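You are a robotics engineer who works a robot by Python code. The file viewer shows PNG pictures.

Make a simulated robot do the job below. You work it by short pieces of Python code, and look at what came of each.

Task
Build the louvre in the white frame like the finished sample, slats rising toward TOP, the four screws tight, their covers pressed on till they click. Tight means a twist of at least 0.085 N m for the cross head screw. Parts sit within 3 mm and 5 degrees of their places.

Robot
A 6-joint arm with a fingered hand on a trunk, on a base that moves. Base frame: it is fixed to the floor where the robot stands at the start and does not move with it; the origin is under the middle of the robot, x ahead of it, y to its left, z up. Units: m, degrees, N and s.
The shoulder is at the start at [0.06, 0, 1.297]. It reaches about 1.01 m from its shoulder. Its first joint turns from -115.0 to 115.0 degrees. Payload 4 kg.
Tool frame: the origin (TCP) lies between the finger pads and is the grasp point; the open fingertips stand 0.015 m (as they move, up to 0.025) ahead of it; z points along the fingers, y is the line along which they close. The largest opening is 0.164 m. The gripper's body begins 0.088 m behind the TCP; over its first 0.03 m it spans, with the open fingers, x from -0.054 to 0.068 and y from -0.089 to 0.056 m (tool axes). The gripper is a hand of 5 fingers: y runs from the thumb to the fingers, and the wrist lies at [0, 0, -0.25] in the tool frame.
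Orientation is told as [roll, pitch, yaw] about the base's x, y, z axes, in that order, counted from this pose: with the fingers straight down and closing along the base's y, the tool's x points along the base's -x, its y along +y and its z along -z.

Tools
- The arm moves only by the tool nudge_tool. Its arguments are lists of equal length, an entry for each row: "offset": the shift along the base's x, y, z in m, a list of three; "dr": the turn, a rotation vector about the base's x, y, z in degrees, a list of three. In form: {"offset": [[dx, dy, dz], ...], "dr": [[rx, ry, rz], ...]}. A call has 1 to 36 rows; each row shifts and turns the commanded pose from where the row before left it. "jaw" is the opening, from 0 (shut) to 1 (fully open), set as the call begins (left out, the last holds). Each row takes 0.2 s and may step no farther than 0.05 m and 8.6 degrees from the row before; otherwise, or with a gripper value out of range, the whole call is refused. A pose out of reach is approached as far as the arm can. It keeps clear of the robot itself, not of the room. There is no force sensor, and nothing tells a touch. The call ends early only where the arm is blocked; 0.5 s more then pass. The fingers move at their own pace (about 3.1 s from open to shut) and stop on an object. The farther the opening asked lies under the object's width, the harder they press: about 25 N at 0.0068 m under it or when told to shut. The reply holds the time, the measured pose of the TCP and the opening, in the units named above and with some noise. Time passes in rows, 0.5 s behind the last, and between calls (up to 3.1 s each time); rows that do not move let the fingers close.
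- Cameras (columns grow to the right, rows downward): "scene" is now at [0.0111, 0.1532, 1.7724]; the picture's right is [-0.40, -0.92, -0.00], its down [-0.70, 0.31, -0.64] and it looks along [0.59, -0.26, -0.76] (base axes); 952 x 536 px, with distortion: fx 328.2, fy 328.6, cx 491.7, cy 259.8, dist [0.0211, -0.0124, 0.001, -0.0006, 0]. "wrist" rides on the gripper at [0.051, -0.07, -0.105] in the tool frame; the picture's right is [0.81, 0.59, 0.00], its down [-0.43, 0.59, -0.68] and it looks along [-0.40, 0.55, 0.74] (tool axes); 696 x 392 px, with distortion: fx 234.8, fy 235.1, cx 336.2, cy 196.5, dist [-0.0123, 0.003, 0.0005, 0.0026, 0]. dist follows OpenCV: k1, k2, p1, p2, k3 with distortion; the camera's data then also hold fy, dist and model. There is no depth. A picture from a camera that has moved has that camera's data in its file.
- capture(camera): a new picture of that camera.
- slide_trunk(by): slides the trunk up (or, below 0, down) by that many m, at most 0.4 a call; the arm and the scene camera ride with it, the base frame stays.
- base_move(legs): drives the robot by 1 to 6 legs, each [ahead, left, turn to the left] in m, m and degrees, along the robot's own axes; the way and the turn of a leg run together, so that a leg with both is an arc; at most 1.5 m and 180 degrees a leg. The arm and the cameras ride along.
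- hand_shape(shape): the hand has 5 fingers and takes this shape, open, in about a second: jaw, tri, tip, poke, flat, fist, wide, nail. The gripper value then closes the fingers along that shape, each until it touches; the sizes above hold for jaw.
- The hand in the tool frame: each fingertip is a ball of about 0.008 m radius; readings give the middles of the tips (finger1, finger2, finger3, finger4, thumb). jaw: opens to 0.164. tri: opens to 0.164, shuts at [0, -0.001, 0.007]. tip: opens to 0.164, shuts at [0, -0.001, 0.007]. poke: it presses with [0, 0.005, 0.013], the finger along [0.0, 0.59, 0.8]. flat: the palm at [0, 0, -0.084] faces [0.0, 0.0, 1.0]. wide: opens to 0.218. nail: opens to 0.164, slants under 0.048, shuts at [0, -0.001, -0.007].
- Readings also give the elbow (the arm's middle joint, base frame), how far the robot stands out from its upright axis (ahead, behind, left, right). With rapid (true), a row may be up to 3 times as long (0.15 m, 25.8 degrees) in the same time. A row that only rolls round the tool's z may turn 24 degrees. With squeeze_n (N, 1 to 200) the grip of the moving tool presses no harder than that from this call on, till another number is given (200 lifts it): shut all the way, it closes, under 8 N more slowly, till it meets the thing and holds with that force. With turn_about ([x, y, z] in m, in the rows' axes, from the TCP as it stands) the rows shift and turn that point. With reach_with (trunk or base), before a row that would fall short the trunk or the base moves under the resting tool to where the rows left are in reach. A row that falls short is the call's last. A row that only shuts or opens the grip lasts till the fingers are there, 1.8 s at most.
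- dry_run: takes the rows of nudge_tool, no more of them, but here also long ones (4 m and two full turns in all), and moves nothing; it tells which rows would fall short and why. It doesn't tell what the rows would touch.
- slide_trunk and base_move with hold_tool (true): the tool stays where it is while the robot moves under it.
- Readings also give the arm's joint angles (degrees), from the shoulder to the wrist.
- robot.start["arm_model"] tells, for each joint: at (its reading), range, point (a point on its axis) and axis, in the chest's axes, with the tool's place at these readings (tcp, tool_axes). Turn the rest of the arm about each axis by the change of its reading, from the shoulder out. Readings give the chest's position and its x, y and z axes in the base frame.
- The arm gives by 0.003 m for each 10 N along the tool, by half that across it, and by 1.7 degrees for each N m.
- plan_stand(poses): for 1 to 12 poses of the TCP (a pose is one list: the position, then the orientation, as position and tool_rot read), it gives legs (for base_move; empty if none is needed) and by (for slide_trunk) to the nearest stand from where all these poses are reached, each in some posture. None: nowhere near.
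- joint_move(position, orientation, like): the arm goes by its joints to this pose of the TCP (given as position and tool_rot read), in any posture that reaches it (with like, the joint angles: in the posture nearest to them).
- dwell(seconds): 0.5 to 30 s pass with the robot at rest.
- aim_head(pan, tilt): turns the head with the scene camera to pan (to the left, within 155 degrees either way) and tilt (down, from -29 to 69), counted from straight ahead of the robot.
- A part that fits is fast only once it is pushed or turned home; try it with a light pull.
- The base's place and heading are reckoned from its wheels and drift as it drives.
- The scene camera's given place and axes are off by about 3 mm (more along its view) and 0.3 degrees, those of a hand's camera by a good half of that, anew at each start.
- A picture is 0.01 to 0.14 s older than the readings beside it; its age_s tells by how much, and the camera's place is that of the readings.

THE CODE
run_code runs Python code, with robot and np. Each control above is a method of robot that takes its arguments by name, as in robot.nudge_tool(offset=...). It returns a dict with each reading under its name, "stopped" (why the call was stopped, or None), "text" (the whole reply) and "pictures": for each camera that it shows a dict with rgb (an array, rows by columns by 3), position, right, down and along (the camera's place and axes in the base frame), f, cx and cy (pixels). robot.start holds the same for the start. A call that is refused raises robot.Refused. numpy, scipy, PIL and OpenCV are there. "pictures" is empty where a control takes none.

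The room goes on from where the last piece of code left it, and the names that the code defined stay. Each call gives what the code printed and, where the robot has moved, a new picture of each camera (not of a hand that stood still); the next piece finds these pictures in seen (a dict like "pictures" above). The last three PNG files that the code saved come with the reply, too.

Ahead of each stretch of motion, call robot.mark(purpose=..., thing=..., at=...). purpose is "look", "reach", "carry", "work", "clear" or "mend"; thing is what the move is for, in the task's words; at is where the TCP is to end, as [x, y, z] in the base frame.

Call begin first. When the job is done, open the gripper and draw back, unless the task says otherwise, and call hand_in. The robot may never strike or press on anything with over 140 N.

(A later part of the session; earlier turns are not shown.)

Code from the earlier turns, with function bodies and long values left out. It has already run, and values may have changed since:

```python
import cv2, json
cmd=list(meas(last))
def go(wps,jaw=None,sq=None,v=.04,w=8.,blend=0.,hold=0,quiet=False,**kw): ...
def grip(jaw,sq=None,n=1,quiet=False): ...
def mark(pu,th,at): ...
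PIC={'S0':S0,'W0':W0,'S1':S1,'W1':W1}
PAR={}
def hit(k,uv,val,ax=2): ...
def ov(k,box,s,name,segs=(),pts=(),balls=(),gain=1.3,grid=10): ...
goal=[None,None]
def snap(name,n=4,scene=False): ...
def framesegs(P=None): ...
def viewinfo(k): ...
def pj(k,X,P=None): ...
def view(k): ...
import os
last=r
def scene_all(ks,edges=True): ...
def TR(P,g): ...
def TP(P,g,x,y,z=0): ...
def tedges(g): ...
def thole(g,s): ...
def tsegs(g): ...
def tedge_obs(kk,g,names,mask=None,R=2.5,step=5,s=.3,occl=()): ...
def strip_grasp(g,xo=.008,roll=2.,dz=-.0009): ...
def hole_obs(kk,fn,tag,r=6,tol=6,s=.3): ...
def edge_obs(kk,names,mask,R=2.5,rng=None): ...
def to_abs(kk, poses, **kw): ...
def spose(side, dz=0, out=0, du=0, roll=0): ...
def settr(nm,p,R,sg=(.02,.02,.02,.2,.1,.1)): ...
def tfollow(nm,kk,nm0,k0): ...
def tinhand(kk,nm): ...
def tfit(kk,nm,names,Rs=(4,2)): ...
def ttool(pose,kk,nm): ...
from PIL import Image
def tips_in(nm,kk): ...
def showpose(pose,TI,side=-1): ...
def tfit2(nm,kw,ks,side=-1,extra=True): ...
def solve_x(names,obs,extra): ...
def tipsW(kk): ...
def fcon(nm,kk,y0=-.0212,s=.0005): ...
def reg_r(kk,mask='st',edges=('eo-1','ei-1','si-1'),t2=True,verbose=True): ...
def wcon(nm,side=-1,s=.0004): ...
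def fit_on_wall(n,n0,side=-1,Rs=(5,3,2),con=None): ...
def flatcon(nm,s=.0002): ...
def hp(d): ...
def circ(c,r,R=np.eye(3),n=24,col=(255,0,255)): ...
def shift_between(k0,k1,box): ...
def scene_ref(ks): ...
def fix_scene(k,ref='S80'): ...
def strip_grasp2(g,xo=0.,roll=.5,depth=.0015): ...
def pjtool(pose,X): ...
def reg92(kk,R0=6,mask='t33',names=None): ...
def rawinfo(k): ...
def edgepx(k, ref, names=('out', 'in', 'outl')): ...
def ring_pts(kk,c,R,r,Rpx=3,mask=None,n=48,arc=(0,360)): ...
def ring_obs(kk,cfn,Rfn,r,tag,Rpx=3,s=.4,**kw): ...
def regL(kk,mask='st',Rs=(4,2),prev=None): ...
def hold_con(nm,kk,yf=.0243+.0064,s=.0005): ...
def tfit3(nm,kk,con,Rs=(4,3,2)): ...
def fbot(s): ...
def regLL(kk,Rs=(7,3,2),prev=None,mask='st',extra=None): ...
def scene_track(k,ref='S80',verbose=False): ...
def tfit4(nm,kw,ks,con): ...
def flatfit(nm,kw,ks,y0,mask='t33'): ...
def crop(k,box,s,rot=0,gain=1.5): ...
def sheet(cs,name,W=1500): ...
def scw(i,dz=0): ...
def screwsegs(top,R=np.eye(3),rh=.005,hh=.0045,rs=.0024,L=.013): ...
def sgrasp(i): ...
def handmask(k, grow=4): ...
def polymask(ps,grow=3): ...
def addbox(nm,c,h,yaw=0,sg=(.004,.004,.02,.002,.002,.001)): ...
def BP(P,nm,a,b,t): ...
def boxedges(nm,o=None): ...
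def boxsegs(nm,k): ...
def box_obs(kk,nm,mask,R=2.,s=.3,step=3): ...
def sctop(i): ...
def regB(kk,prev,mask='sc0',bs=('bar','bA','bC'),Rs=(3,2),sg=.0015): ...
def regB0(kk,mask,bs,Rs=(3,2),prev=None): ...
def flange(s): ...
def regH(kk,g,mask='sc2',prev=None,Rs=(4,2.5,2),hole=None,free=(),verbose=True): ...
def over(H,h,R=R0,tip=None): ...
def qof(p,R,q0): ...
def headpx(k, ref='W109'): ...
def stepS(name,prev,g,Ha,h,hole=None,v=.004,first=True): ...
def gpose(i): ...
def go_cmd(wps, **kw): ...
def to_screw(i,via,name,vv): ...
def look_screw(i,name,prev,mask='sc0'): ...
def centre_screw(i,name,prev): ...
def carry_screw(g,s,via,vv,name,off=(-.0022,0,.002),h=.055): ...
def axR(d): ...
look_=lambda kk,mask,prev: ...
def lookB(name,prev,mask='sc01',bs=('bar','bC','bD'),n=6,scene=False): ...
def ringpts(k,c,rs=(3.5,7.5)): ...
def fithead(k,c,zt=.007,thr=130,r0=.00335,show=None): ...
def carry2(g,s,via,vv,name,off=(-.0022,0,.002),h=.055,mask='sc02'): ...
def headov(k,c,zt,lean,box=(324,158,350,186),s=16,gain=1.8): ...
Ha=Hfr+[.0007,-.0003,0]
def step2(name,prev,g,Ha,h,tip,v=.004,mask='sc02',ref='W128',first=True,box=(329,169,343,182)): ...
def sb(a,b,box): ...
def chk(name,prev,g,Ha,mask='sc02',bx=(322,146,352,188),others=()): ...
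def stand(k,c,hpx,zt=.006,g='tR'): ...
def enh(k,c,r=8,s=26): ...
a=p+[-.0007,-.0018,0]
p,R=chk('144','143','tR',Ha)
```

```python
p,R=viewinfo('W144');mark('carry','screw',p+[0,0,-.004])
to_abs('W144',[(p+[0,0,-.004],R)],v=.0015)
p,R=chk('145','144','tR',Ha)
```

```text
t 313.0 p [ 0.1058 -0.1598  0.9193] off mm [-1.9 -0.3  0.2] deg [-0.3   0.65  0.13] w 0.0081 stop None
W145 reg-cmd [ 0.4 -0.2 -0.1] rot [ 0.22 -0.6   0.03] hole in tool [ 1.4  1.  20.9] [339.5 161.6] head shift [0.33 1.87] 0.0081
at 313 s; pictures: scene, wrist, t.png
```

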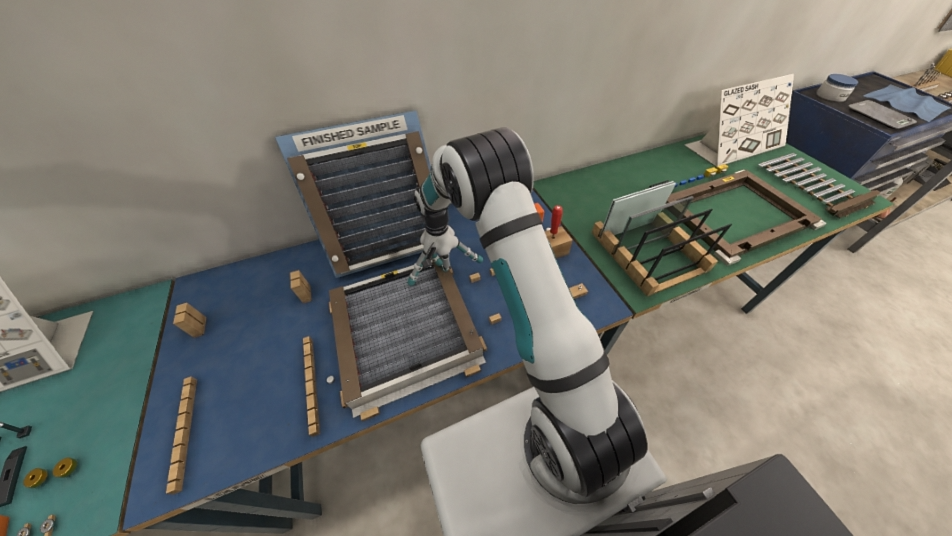

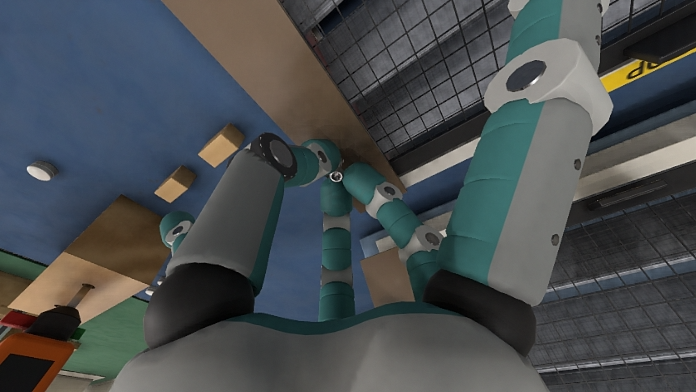

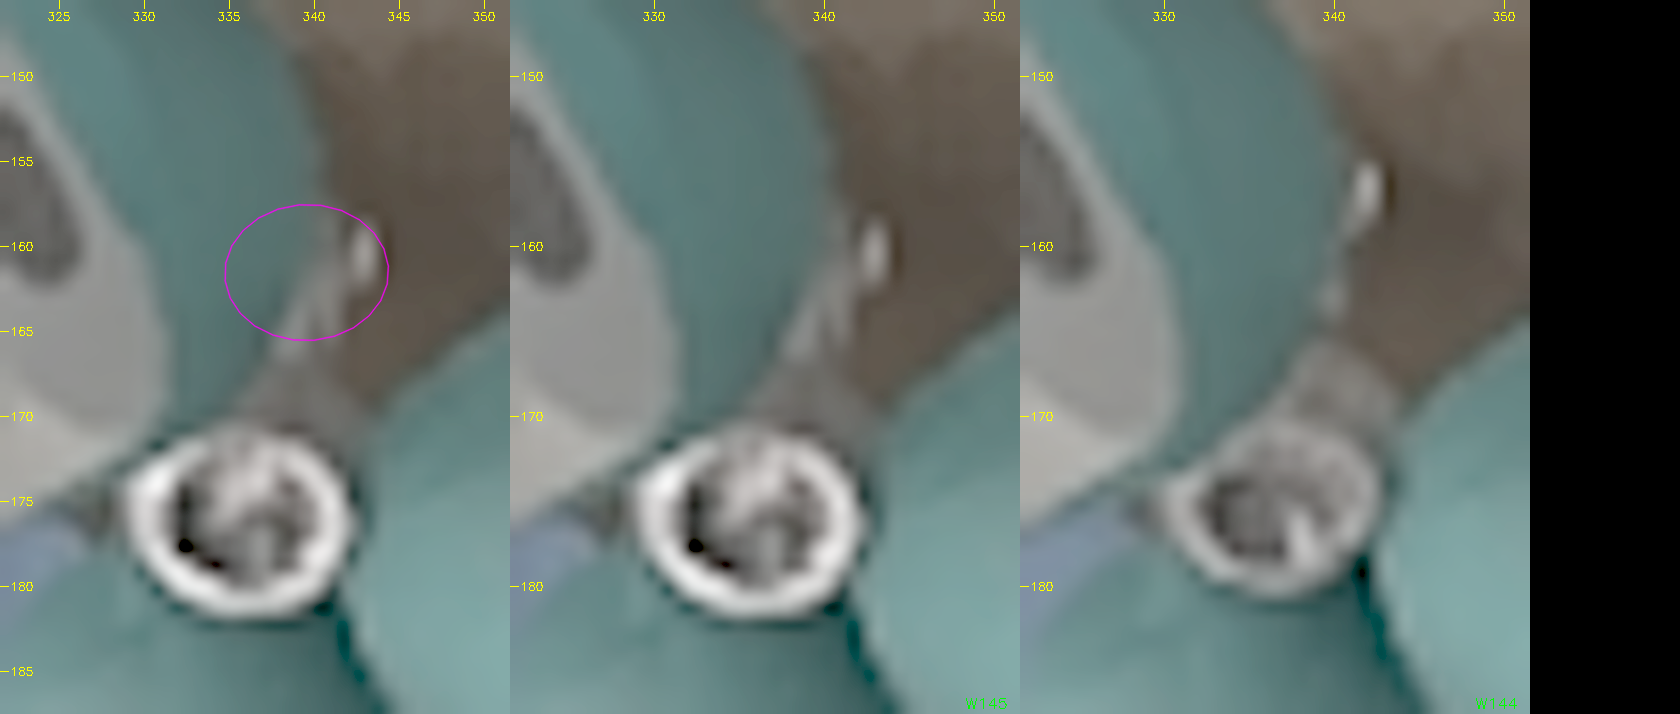

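```python
p,R=viewinfo('W145');mark('mend','strip',p+[.0008,0,-.004])
to_abs('W145',[(p+[.0008,.0018,-.001],R),(p+[.0008,.0018,-.004],R)],v=.003)
p,R=chk('146','145','tR',Ha);print(last['fingertips'])
```

```text
t 313.7 p [ 0.1073 -0.1583  0.9166] off mm [-0.8 -0.7  0.8] deg [-0.11  0.6  -0.01] w 0.0084 stop None
W146 reg-cmd [ 0.  -0.   0.6] rot [ 0.35 -0.73 -0.14] hole in tool [-0.6  0.6 17.6] [336.7 165.7] head shift None 0.0084
[[0.1063, -0.0349, -0.0047], [0.0076, 0.0089, 0.0065], [-0.0065, 0.008, 0.0061], [-0.1048, -0.0336, -0.0038], [0.0, -0.0103, 0.0056]]
at 314 s; pictures: scene, wrist, t.png
```

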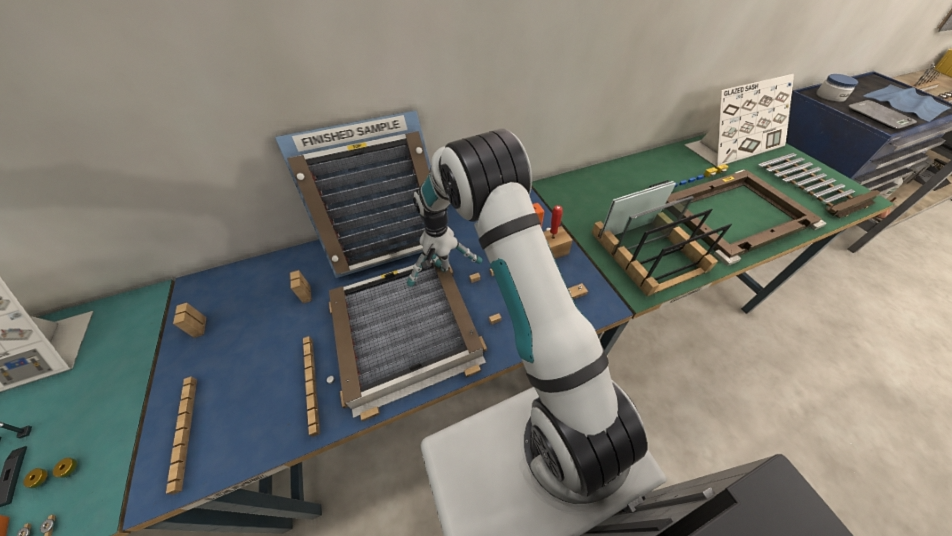

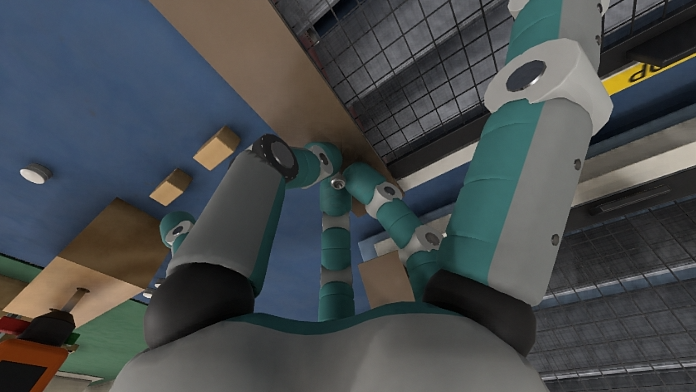

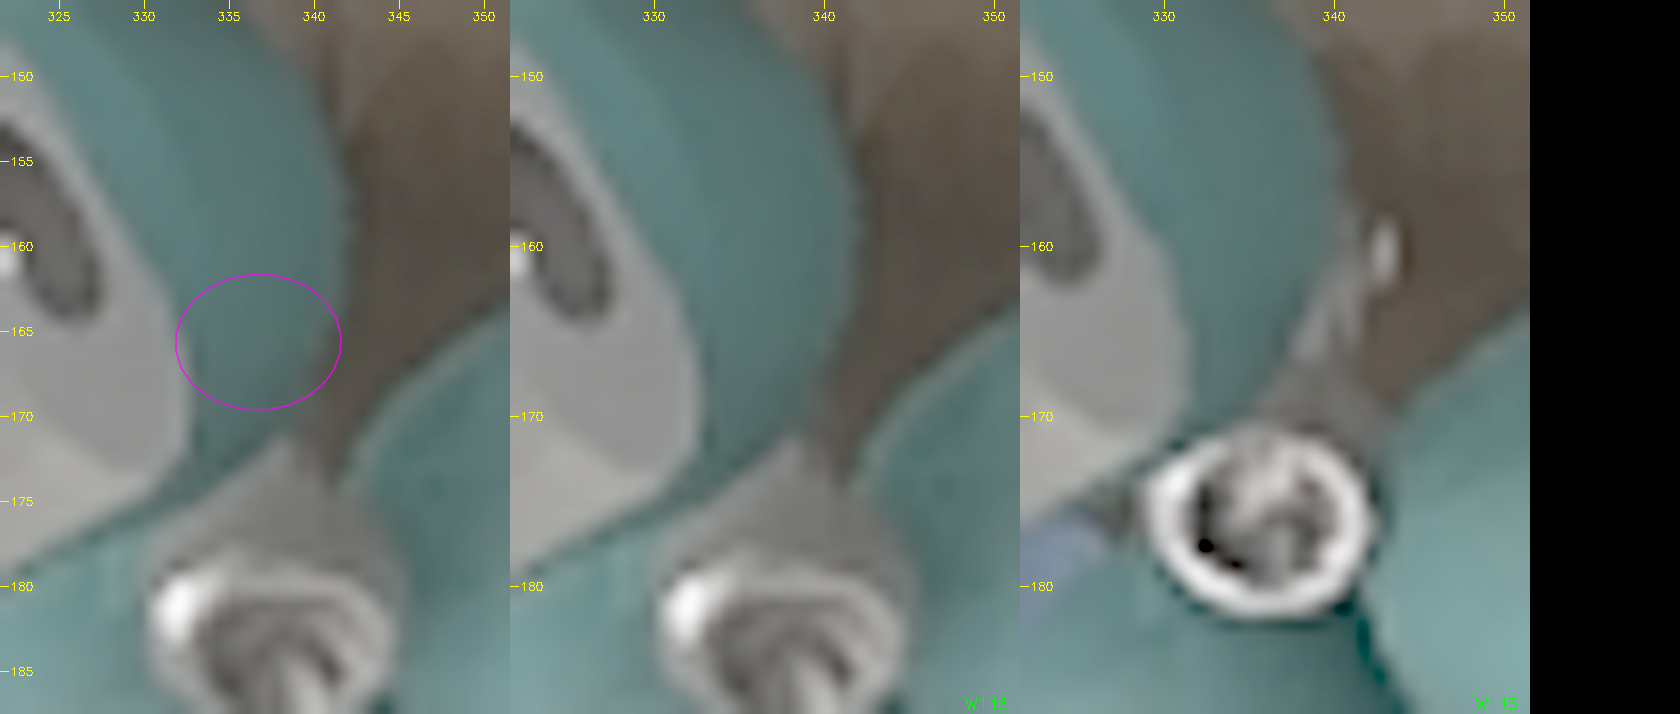

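```python
p,R=viewinfo('W146')
to_abs('W146',[(p+[0,-.0018,0],R)],v=.001)
p,R=chk('147','146','tR',Ha,bx=(322,152,352,194))
def edgex(k):
    g=PIC[k]['rgb'].astype(float);g=g[...,0]-g[...,2];xs=[]
    for y in range(100,150,2):
        x0=int(345+(y-100)*.7);r_=g[y,x0-10:x0+10];d=-np.diff(r_);i=d.argmax();w_=np.clip(d[max(i-2,0):i+3],0,None);xs.append(x0-10+.5+(np.arange(max(i-2,0),max(i-2,0)+len(w_))*w_).sum()/w_.sum()-(y-100)*.7)
    return np.median(xs)
print(edgex('W146'),edgex('W147'),'mesh',sb('W146','W147',(385,95,425,135)),'block',sb('W146','W147',(148,165,195,208)),sb('W146','W147',(190,122,245,175)))
sheet([crop(k,(320,90,430,200),7,gain=1.8) for k in('W146','W147')],'u.png',1680)
```

```text
t 314.5 p [ 0.1072 -0.1591  0.9172] off mm [-0.4  0.2  0.6] deg [-0.19  0.85  0.17] w 0.0084 stop None
W147 reg-cmd [-0.5  0.7  0.7] rot [ 0.45 -0.73 -0.22] hole in tool [ 0.5  1.1 17.7] [338.4 165.3] head shift [0.43 0.22] 0.0084
338.0916666666667 340.20769230769235 mesh [ 1.4  -1.35] block [ 0.01 -0.59] [ 0.37 -0.75]
at 315 s; pictures: scene, wrist, t.png, u.png
```

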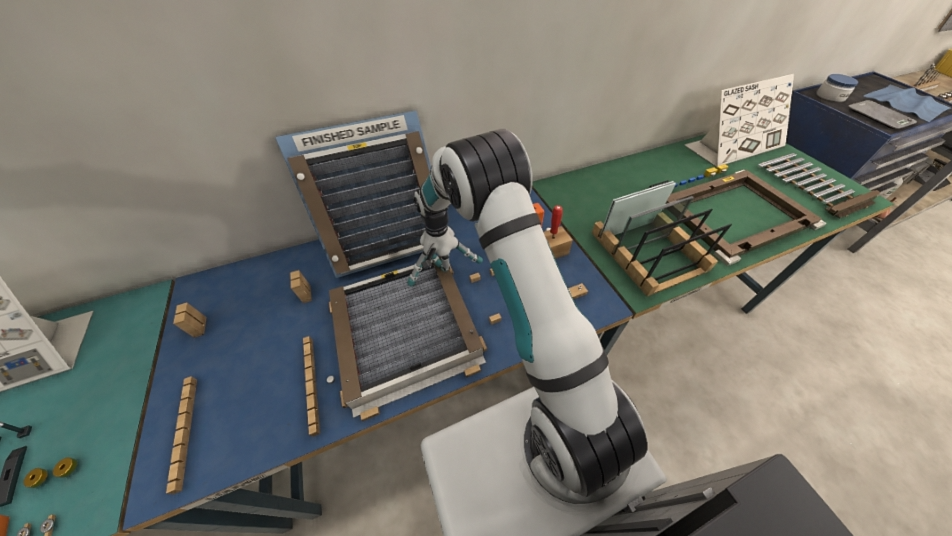

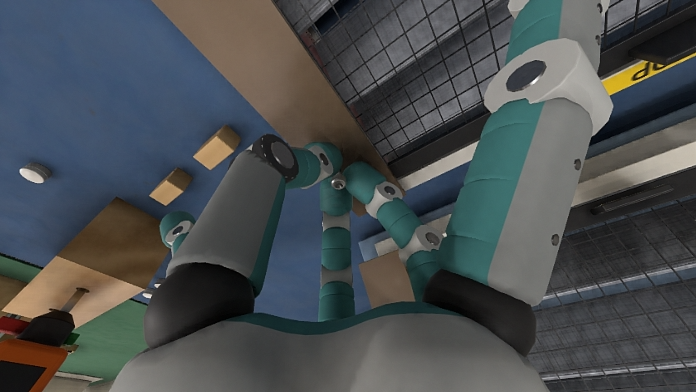

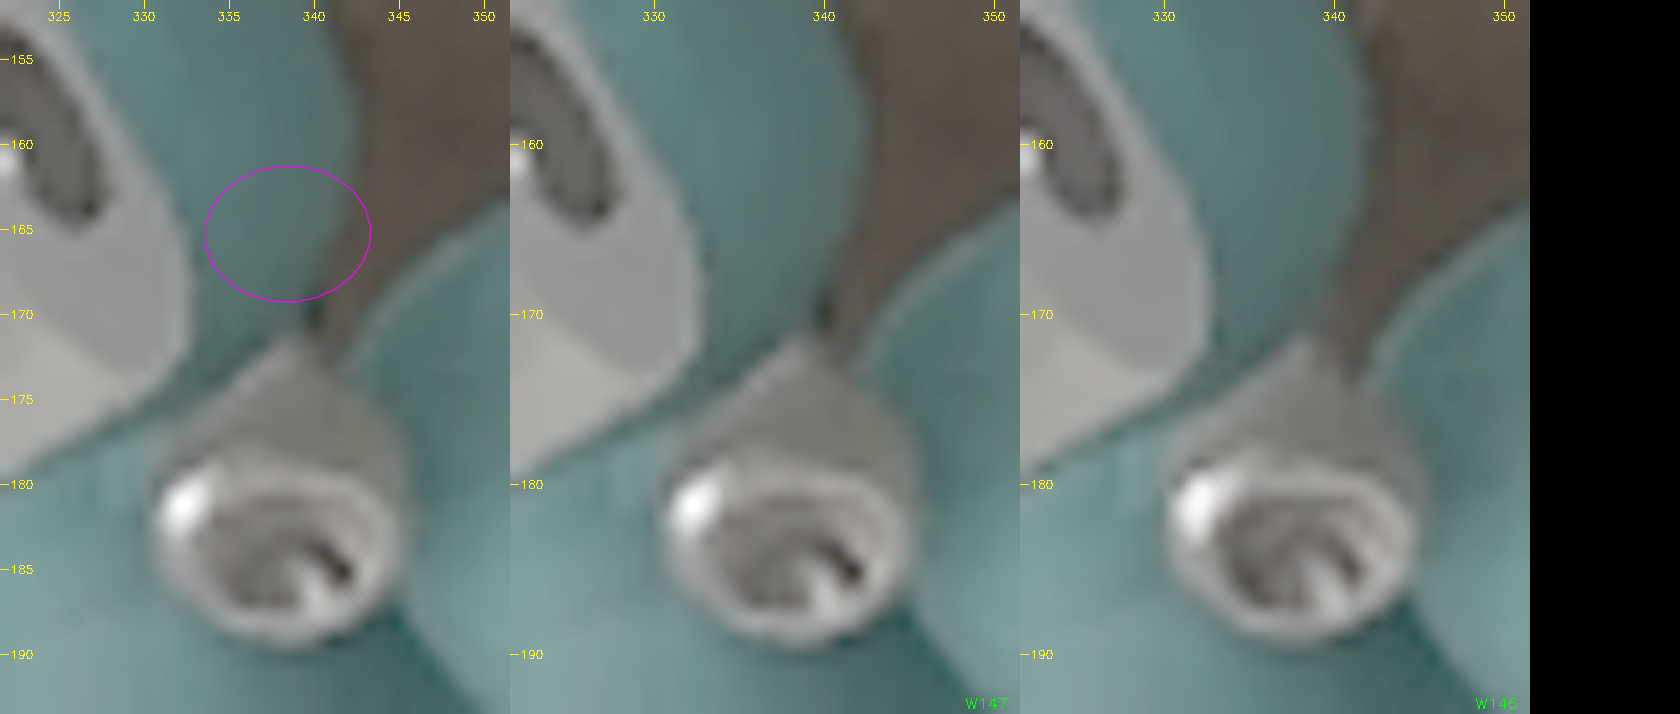

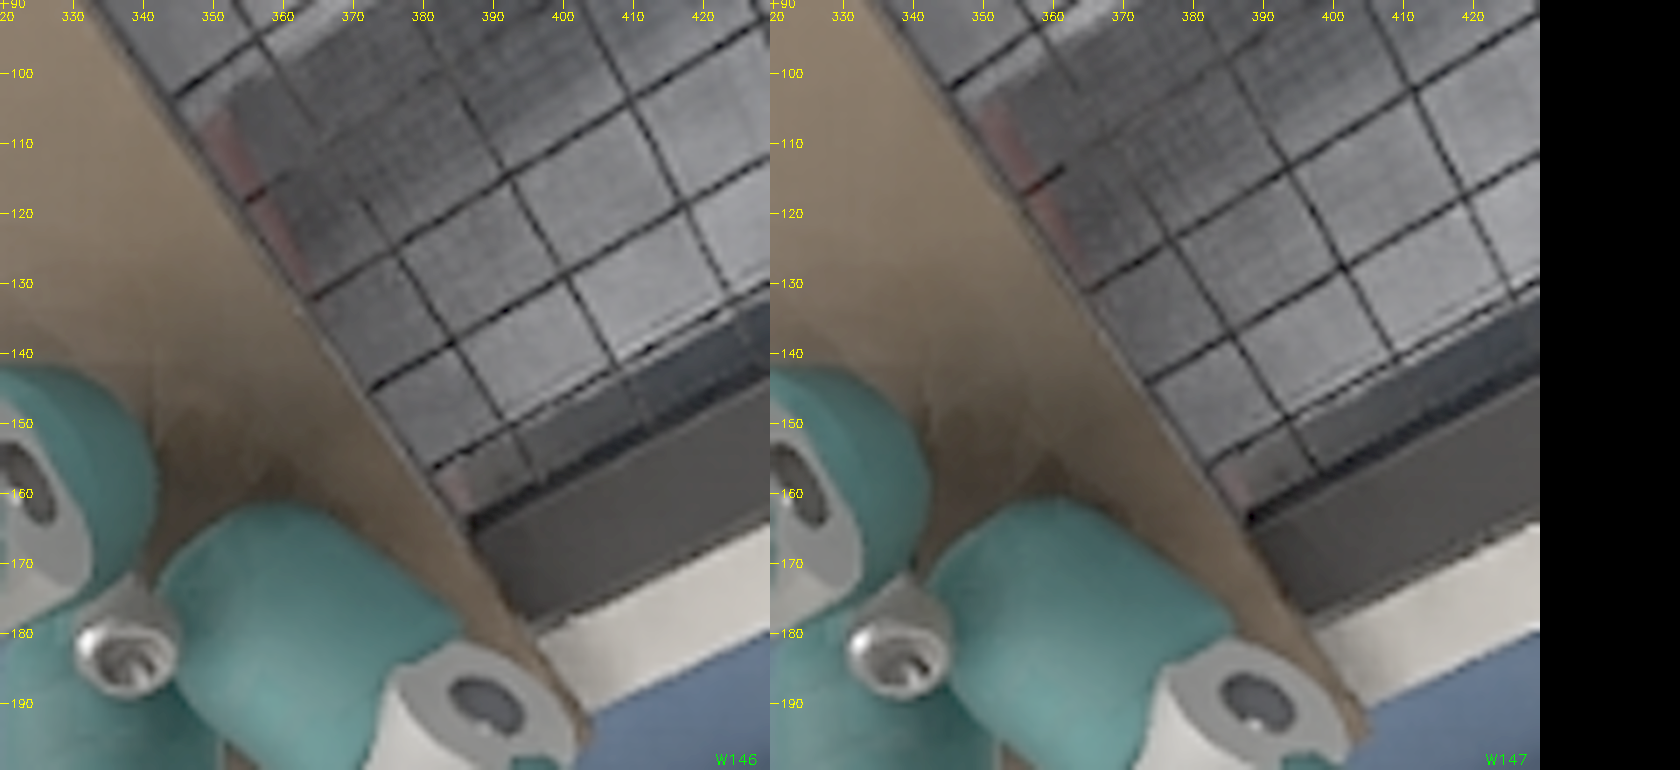

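```python
p,R=viewinfo('W147')
to_abs('W147',[(p+[0,0,-.002],R)],v=.003)
snap('148',8)
to_abs('W147',[(p+[0,-.0018,-.002],R)],v=.001)
p,R=chk('149','147','tR',Ha,bx=(322,152,352,194),others='W148');print(last['fingertips'])
for a_,b_ in(('W147','W148'),('W148','W149')):
    sm=sb(a_,b_,(385,95,425,135));print(a_,b_,'edge',round(edgex(b_)-edgex(a_),2),'mesh',sm,'strip moved px',round(edgex(b_)-edgex(a_)-(sm[0]-.7*sm[1]),2),'block',sb(a_,b_,(148,165,195,208)),sb(a_,b_,(190,122,245,175)),'thumb',sb(a_,b_,(312,148,334,176)))
sheet([crop(k,(320,90,430,200),5,gain=1.8) for k in('W147','W148','W149')],'u.png',1680)
```

```text
t 315.1 p [ 0.1074 -0.1595  0.9169] off mm [ 0.3 -0.9  2.3] deg [-0.27  0.79  0.25] w 0.0087 stop None
t 315.8 p [ 0.1092 -0.1606  0.9157] off mm [ 2.  -0.2  1.1] deg [-0.27  0.71  0.26] w 0.0088 stop None
W149 reg-cmd [0.8 0.7 1.6] rot [ 0.28 -0.8  -0.16] hole in tool [ 2.4 -0.1 16.6] [339.8 163.6] head shift [0.5  0.62] 0.0088
[[0.1063, -0.0349, -0.0047], [0.0067, 0.0084, 0.0057], [-0.0058, 0.0066, 0.0044], [-0.1048, -0.0336, -0.0038], [0.0001, -0.0084, 0.0055]]
W147 W148 edge 0.77 mesh [ 0.44 -0.43] strip moved px 0.03 block [-0.29 -0.05] [-0.14 -0.22] thumb [0.19 0.11]
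W148 W149 edge 3.03 mesh [ 2.16 -1.72] strip moved px -0.34 block [ 0.32 -0.64] [ 0.62 -0.99] thumb [0.27 0.41]
at 316 s; pictures: scene, wrist, t.png, u.png
```

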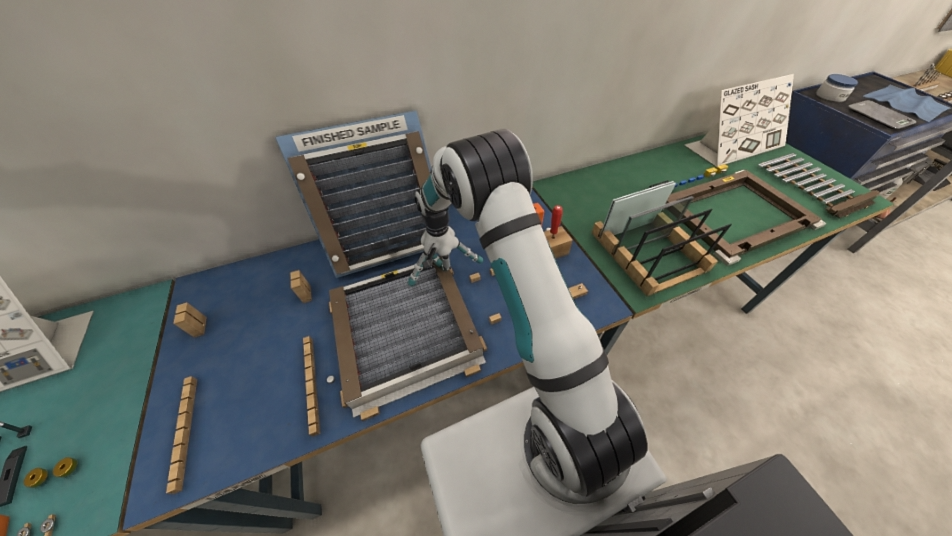

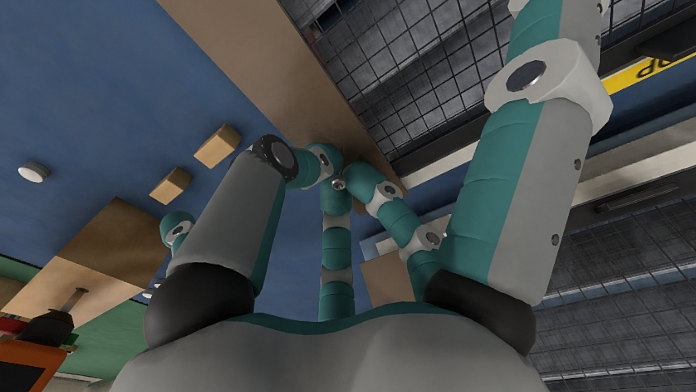

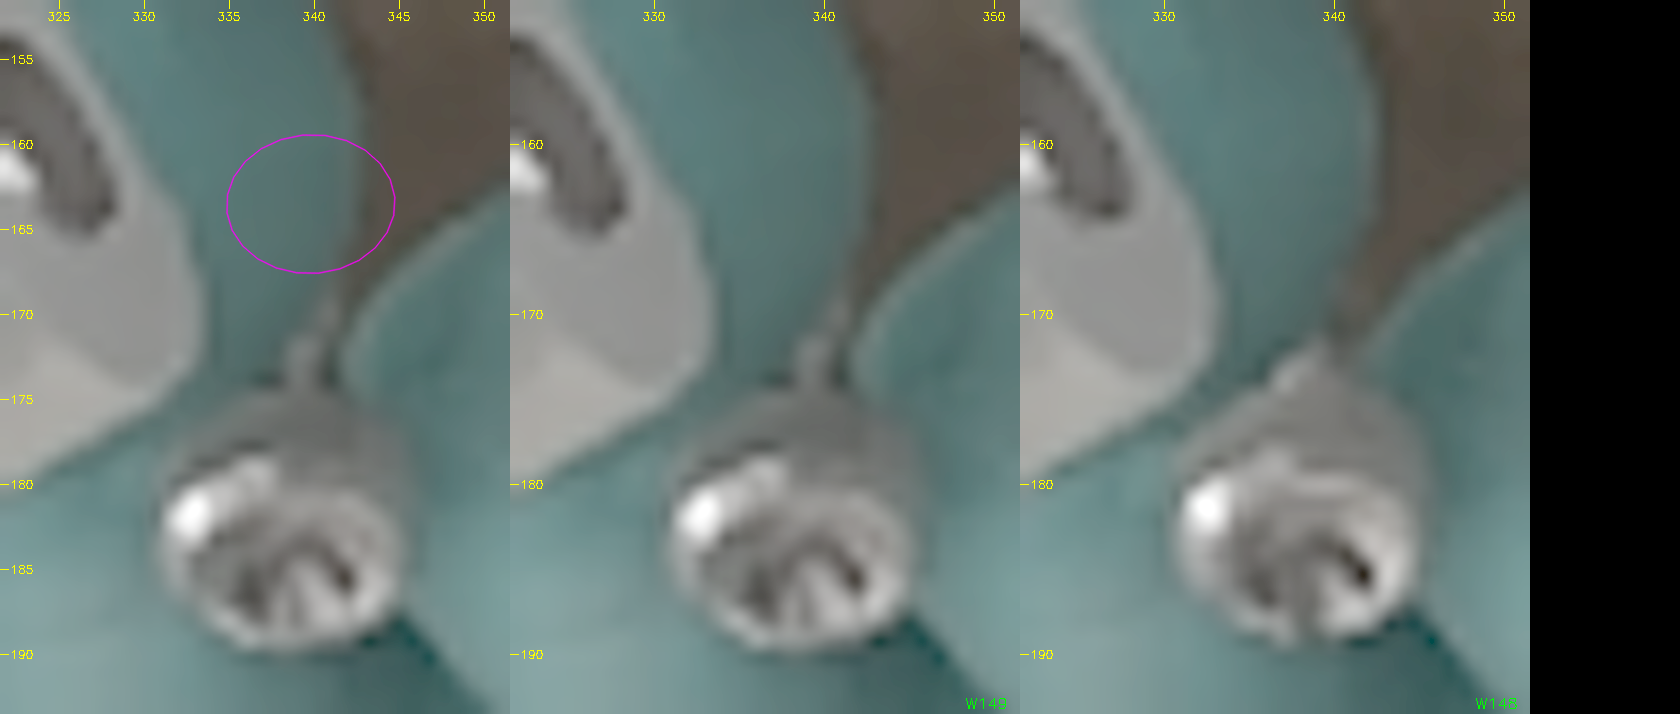

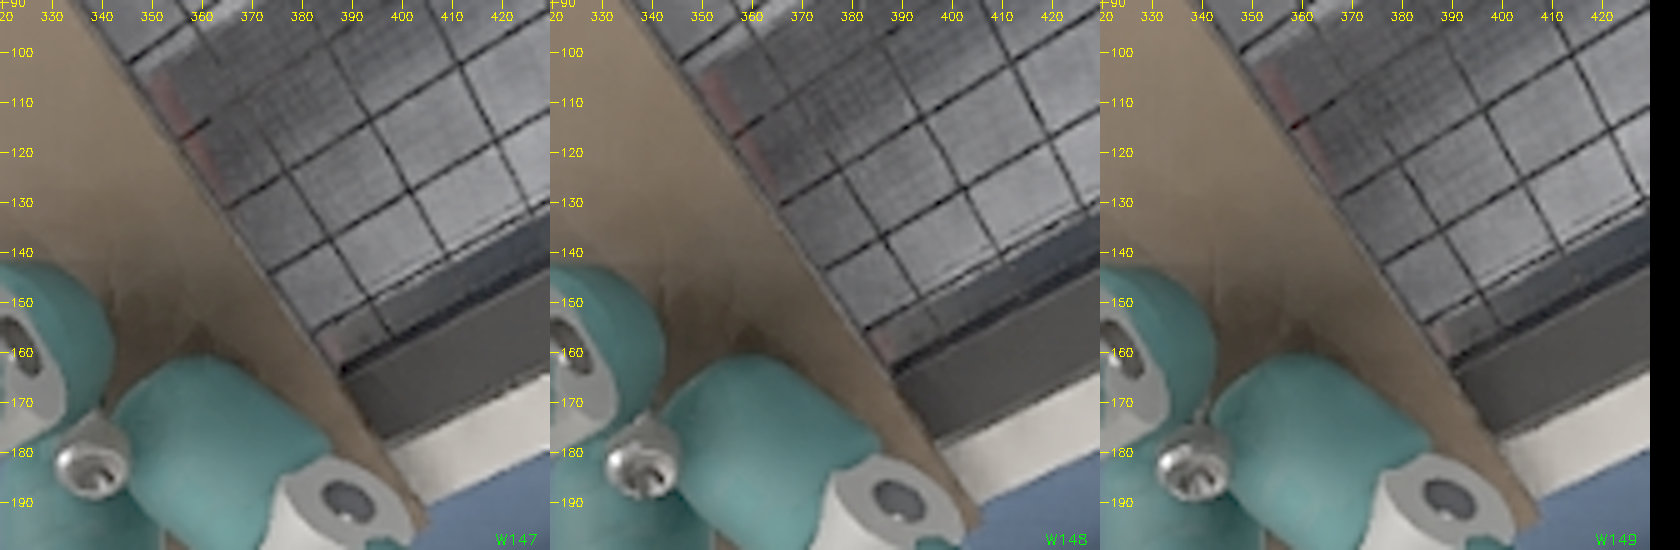

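```python
cs=[]
for k in('W128','W129','W135','W139','W145','W147','W149'):
    c=pj(k,TP(PAR,'tR',PAR['td'][0],PAR['td'][1]))[0];x,y=int(c[0]),int(c[1])
    ov(k,(x-16,y-18,x+14,y+12),13,'a.png',segs=tsegs('tR')[:4]+framesegs()[:4],grid=10,gain=2.);im=np.array(Image.open('a.png'));cv2.putText(im,k,(5,380),0,.5,(0,255,0),1);cs.append(im)
cs.append(enh('W149',(342,164),r=10,s=19))
sheet(cs,'t.png',1600);os.remove('a.png')
Image.fromarray(cv2.resize((255*(PIC['W149']['rgb']/255.)**(1/1.5)).astype(np.uint8),None,fx=2.2,fy=2.2,interpolation=cv2.INTER_CUBIC)).save('w.png')
print(last['text'])
```

```text
clock: 315.8
position: [0.7601, -0.4746, 0.9151]
tool_rot: [0.0, 0.1, -95.7]
gripper_width: 0.0088
shape: tri
fingertips: [[0.1063, -0.0349, -0.0047], [0.0067, 0.0084, 0.0057], [-0.0058, 0.0066, 0.0044], [-0.1048, -0.0336, -0.0038], [0.0001, -0.0084, 0.0055]]
joint angles: [-3.3, 46.7, 0.0, 89.9, 0.3, 43.3, 3.4]
elbow: [0.4535, -0.4642, 1.4319]
joints allow a turn about the tool's z of: [170.0, -170.0]
trunk travel left (down, up): [-0.748, 0.242]
robot x, y, heading: [0.1133, -0.4503, -5.5]
stands out: [0.706, 0.333, 0.308, 0.308]
chest position: [0.1115, -0.4455, 1.2198]
chest axes: [[0.9954, -0.0953, -0.0014], [0.0953, 0.9955, -0.0012], [0.0015, 0.0011, 1.0]]
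head pan, tilt: [-23.6, 49.9]
at 316 s; pictures: t.png, w.png
```

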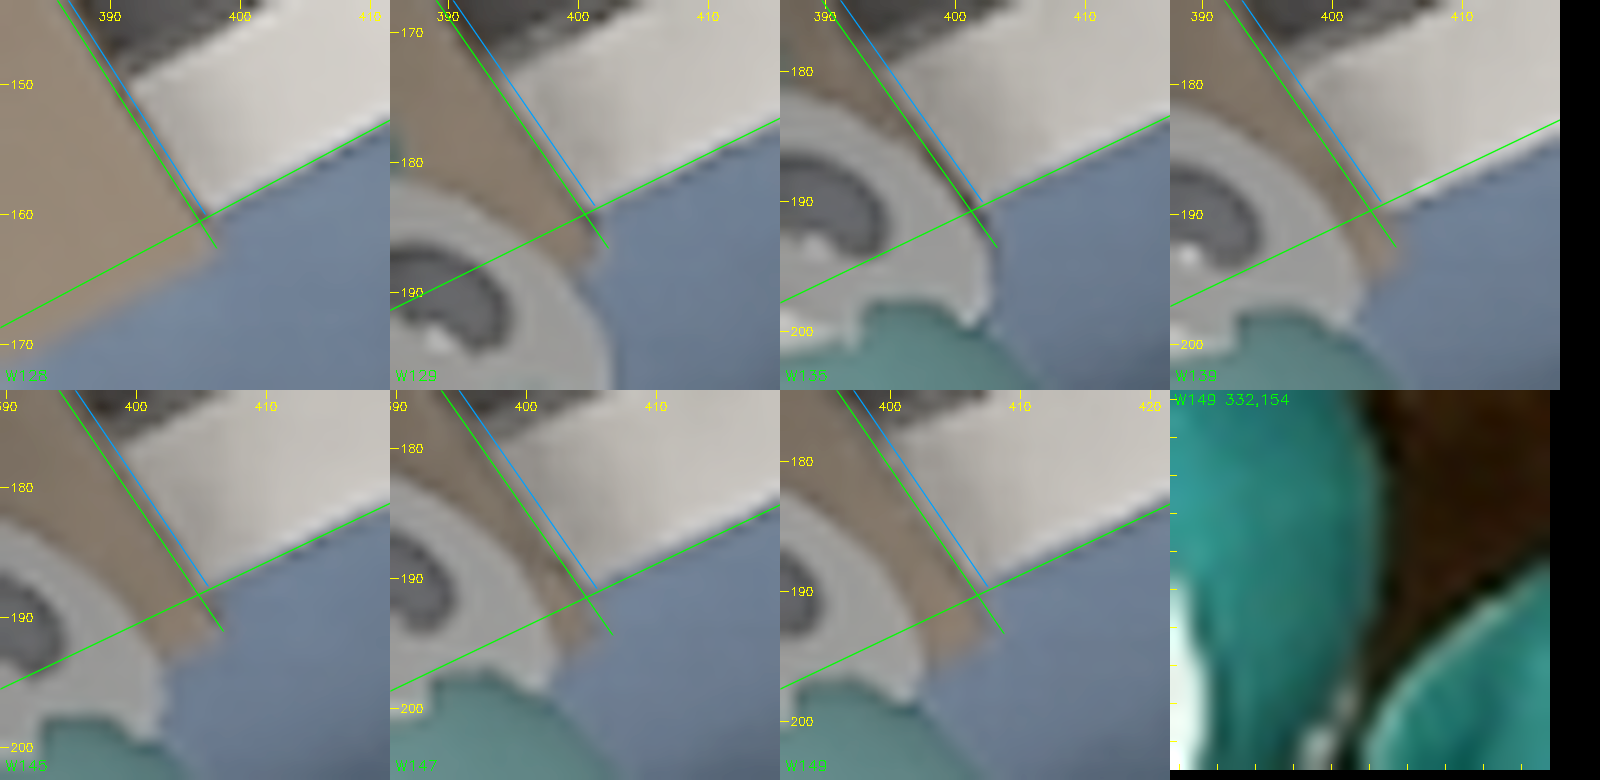

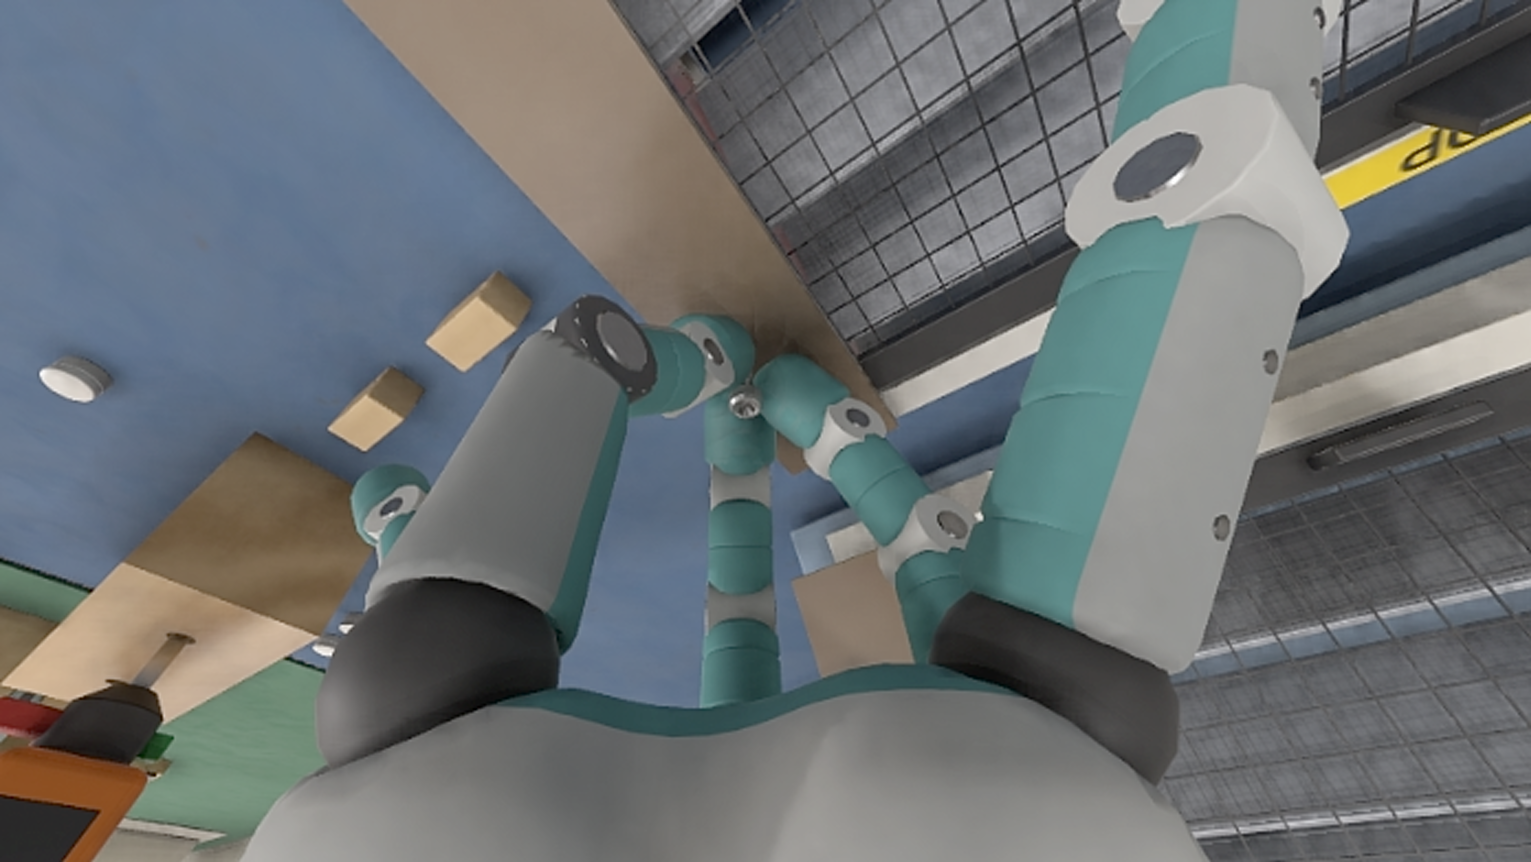

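```python
np.set_printoptions(linewidth=200)
for k,(x,y) in(('W128',(339,134)),('W118',(340,138)),('W108',(341,136))):
    print(k,'x0',x-6,'y0',y-5);print(PIC[k]['rgb'][y-5:y+6,x-6:x+7,2])
# homography of the strip/mesh plane between pictures
def hom(a,b,init=(0,0),box=(372,70,450,150)):
    A=cv2.GaussianBlur(cv2.cvtColor(PIC[a]['rgb'],cv2.COLOR_RGB2GRAY).astype(np.float32),(0,0),.8);Bq=cv2.GaussianBlur(cv2.cvtColor(PIC[b]['rgb'],cv2.COLOR_RGB2GRAY).astype(np.float32),(0,0),.8)
    A=A-cv2.GaussianBlur(A,(0,0),3);Bq=Bq-cv2.GaussianBlur(Bq,(0,0),3)
    x0,y0,x1,y1=box;M=np.array([[1,0,x0+init[0]],[0,1,y0+init[1]]],np.float32)
    cc,M=cv2.findTransformECC(A[y0:y1,x0:x1].copy(),Bq,M,cv2.MOTION_AFFINE,(3,200,1e-7),None,1)
    return cc,lambda q:M@np.array([q[0]-x0,q[1]-y0,1])
ks=['W%d'%i for i in range(129,150)];q=np.array([391,110.5]);tr={}
for a_,b_ in zip(ks[:-1],ks[1:]):
    if 'v'+b_ not in PAR: view(b_);PAR['v'+b_]=PAR['v'+a_].copy()
    Xm=hit(a_,(400,110),.895);ini=pj(b_,Xm)[0]-[400,110];best=None
    for d in((0,0),ini,ini*.5):
        try:
            r_=hom(a_,b_,d)
            if best is None or r_[0]>best[0]: best=r_
        except Exception: pass
    tr[b_]=best
hp=np.array([338.9,160.5]);H={'W145':hp}
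for i in range(146,150): H['W%d'%i]=tr['W%d'%i][1](H['W%d'%(i-1)])
for i in range(145,129,-1):
    f=tr['W%d'%i][1];q=H['W%d'%i].copy()
    for _ in range(5): q=q-(f(q)-H['W%d'%i])
    H['W%d'%(i-1)]=q
for k in ks: print(k,np.round(H[k],1),'reg',np.round(pj(k,Ha)[0],1),round(tr[k][0],2) if k in tr else '',round(edgex(k),1),np.round(PIC[k]['cmd'][0]*1e3,1))
```

```text
W128 x0 333 y0 129
[[64 63 62 60 59 59 59 58 56 55 54 54 54]
 [63 63 62 62 60 60 60 60 58 55 54 55 53]
 [63 63 63 61 58 52 47 52 58 65 54 54 53]
 [63 63 63 47 51 50 50 54 61 84 64 55 53]
 [62 63 59 44 56 52 48 54 60 83 66 59 53]
 [61 64 52 48 54 51 48 54 59 69 61 59 57]
 [62 63 55 38 35 51 45 32 29 52 32 56 55]
 [62 62 59 35 23 25 17 17 18 24 37 74 56]
 [62 61 62 52 29 13 12 13 14 31 55 64 54]
 [60 60 59 61 56 44 38 37 47 57 61 57 54]
 [60 60 58 58 61 60 60 60 60 58 57 56 54]]
W118 x0 334 y0 133
[[61 59 58 57 56 57 56 54 52 51 50 51 51]
 [60 59 57 60 61 57 56 56 55 52 52 51 51]
 [60 59 59 58 49 43 47 55 68 70 52 52 51]
 [61 61 55 43 47 46 50 56 73 89 56 54 51]
 [61 62 42 51 48 45 47 56 64 55 52 59 51]
 [61 62 35 42 44 44 45 54 48 43 39 59 52]
 [60 62 33 33 28 37 40 42 35 24 35 60 52]
 [59 60 46 25 19 17 17 17 20 23 50 62 52]
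 [59 60 60 41 22 15 14 18 24 46 63 55 53]
 [59 59 59 61 55 42 37 44 53 61 57 54 54]
 [59 58 57 58 59 59 58 58 55 56 54 53 53]]
W108 x0 335 y0 131
[[61 59 59 58 58 57 57 57 56 55 56 56 56]
 [63 61 61 62 60 56 52 54 54 57 55 56 56]
 [63 62 63 61 37 33 29 34 39 51 59 57 56]
 [63 63 66 45 27 27 28 32 35 35 49 59 54]
 [65 65 55 42 34 31 29 35 38 20 34 57 57]
 [66 68 43 36 38 34 31 35 34 21 26 55 57]
 [66 68 46 18 30 32 33 29 15 19 28 55 57]
 [65 67 62 19  9 11 13 12  9 14 40 59 56]
 [66 66 69 52 16  3  3  4  6 29 64 58 55]
 [67 67 67 70 63 42 20 23 47 64 61 57 56]
 [67 67 65 65 65 67 69 68 65 61 58 57 57]]
W129 [337.5 157.6] reg [336.8 157.6]  341.7 [ 104.6 -157.4  927.6]
W130 [335.8 157.8] reg [335.  158.1] 0.96 340.6 [ 106.  -157.   924.9]
W131 [336.2 159.9] reg [335.4 159.9] 0.94 340.3 [ 105.8 -157.   923.5]
W132 [336.2 159.9] reg [335.4 159.9] 1.0 340.1 [ 105.8 -157.   923.5]
W133 [339.  159.6] reg [339.  159.8] 0.94 343.5 [ 104.8 -158.4  925. ]
W134 [338.2 161.6] reg [338.4 161.7] 0.94 341.8 [ 105.4 -158.3  922.3]
W135 [334.8 163.7] reg [335.4 164.4] 0.94 337.1 [ 106.4 -157.3  919.2]
W136 [337.5 162.9] reg [339.1 163.9] 0.94 341.8 [ 106.5 -159.   918.2]
W137 [334.4 161.4] reg [334.5 162.4] 0.95 338.3 [ 107.7 -156.5  920.6]
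W138 [335.8 161.7] reg [335.7 162.2] 0.94 339.8 [ 106.3 -157.4  920.6]
W139 [337.9 163.1] reg [337.3 163.1] 0.94 340.7 [ 105.2 -158.1  920.9]
W140 [338.  164.1] reg [339.3 165.4] 0.95 340.8 [ 105.2 -158.1  919. ]
W141 [338.2 162.1] reg [339.1 163.4] 0.94 341.2 [ 105.5 -158.1  922. ]
W142 [337.9 162. ] reg [338.9 163.1] 0.97 341.2 [ 105.5 -158.1  922. ]
W143 [335.9 158.1] reg [336.8 159.1] 0.94 341.8 [ 107.5 -157.5  923.9]
W144 [338.1 157.3] reg [338.9 158.2] 0.95 345.1 [ 106.8 -159.3  923.9]
W145 [338.9 160.5] reg [339.5 161.6] 0.93 344.3 [ 106.8 -159.3  919.9]
W146 [335.  164.4] reg [336.7 165.7] 0.93 338.1 [ 107.6 -157.5  915.9]
W147 [335.9 163.4] reg [338.4 165.3] 0.95 340.2 [ 107.6 -159.3  915.9]
W148 [336.2 163.1] reg [338.7 165.1] 0.97 341.0 [ 107.6 -159.3  913.9]
W149 [337.5 162.1] reg [339.8 163.6] 0.94 344.0 [ 107.6 -161.1  913.9]
at 316 s; pictures: none, as the robot has not moved
```

```python
HP=dict(H)
def trackH(a_,b_,box=(372,70,450,150)):
    if 'v'+b_ not in PAR: view(b_);PAR['v'+b_]=PAR['v'+a_].copy()
    Xm=hit(a_,((box[0]+box[2])/2,(box[1]+box[3])/2),.895);ini=pj(b_,Xm)[0]-pj(a_,Xm)[0];best=None
    for d in(ini,(0,0),ini*.5,ini+[1.5,0],ini-[1.5,0],ini+[0,1.5],ini-[0,1.5]):
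        try:
            r_=hom(a_,b_,d,box)
            if best is None or r_[0]>best[0]: best=r_
        except Exception: pass
    HP[b_]=best[1](HP[a_]);return HP[b_],best[0]
def chk2(name,prev,ref=None,bx=(322,148,352,190),other=None,box=(372,70,450,150)):
    kk='W'+name;snap(name,12);view(kk);PAR['v'+kk]=PAR['vW'+prev].copy();h,cc=trackH('W'+(ref or prev),kk,box)
    print(kk,'t',last['clock'],'hole px',np.round(h,1),round(cc,2),'cmd',np.round(cmd[0]*1e3,1),'w',last['gripper_width'])
    a=crop(kk,bx,17,gain=2.2);cv2.ellipse(a,(int((h[0]-bx[0]+.5)*17),int((h[1]-bx[1]+.5)*17)),(int(4.8*17),int(4.0*17)),0,0,360,(255,0,255),1,cv2.LINE_AA)
    sheet([a,crop(kk,bx,17,gain=2.2),crop(other or 'W'+prev,bx,17,gain=2.2)],'t.png',1680)
def cmv(ds,v=.003,**kw):
    c=cmd[0].copy();W=[]
    for d in ds: c=c+np.array(d)*1e-3;W.append((c.copy(),cmd[1].copy()))
    goal[0]=goal[0]+(c-cmd[0]);go(W,quiet=True,v=v,**kw)
mark('mend','screw',viewinfo('W149')[0]+[0,.002,.005])
grip(.074,10,3,quiet=True)
chk2('150','149')
```

```text
W150 t 316.9 hole px [338.5 161.9] 0.95 cmd [ 107.6 -161.1  913.9] w 0.0124
at 317 s; pictures: scene, wrist, t.png
```

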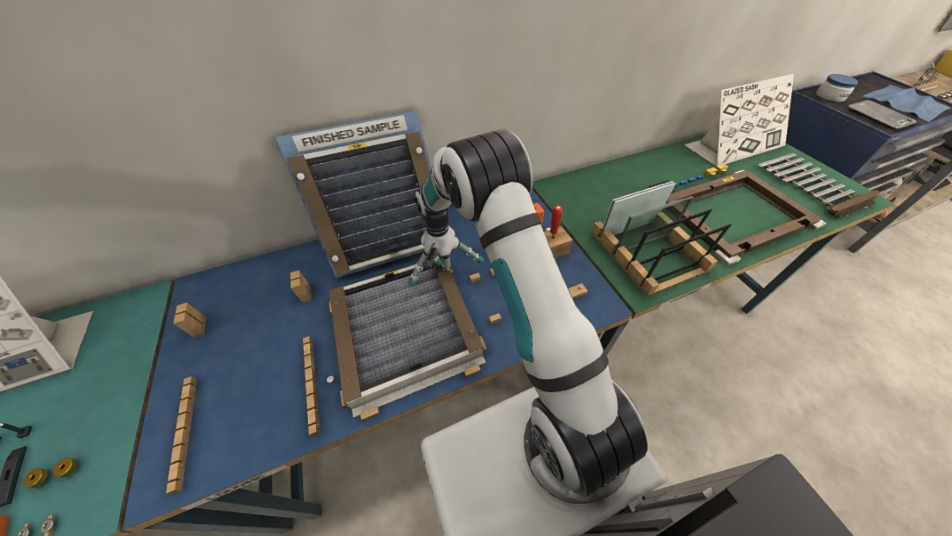

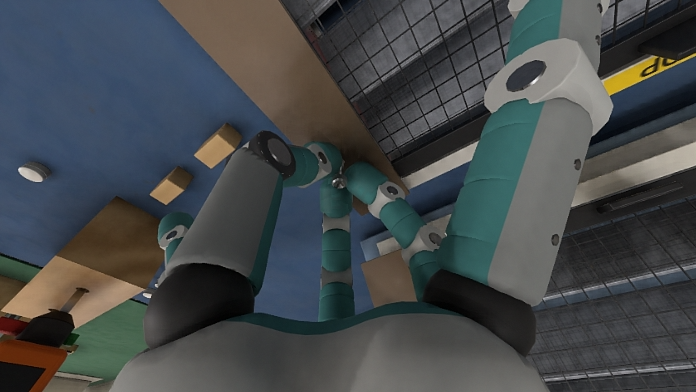

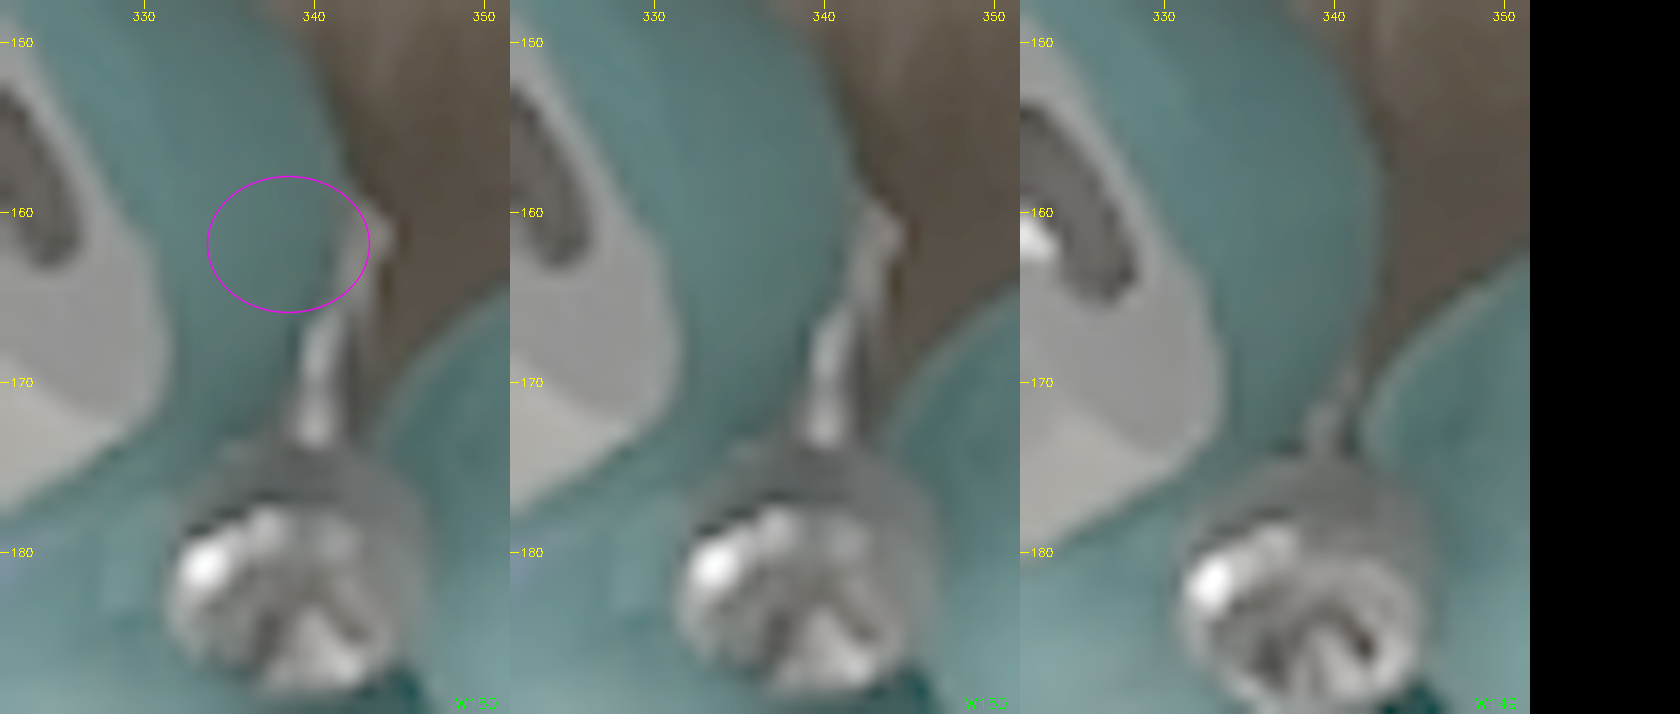

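```python
cmv([(0,0,1.2),(-.8,2.6,.4)],v=.002)
chk2('151','150')
```

```text
W151 t 318.3 hole px [337.5 162.7] 0.94 cmd [ 106.8 -158.5  915.5] w 0.0123
at 318 s; pictures: scene, wrist, t.png
```

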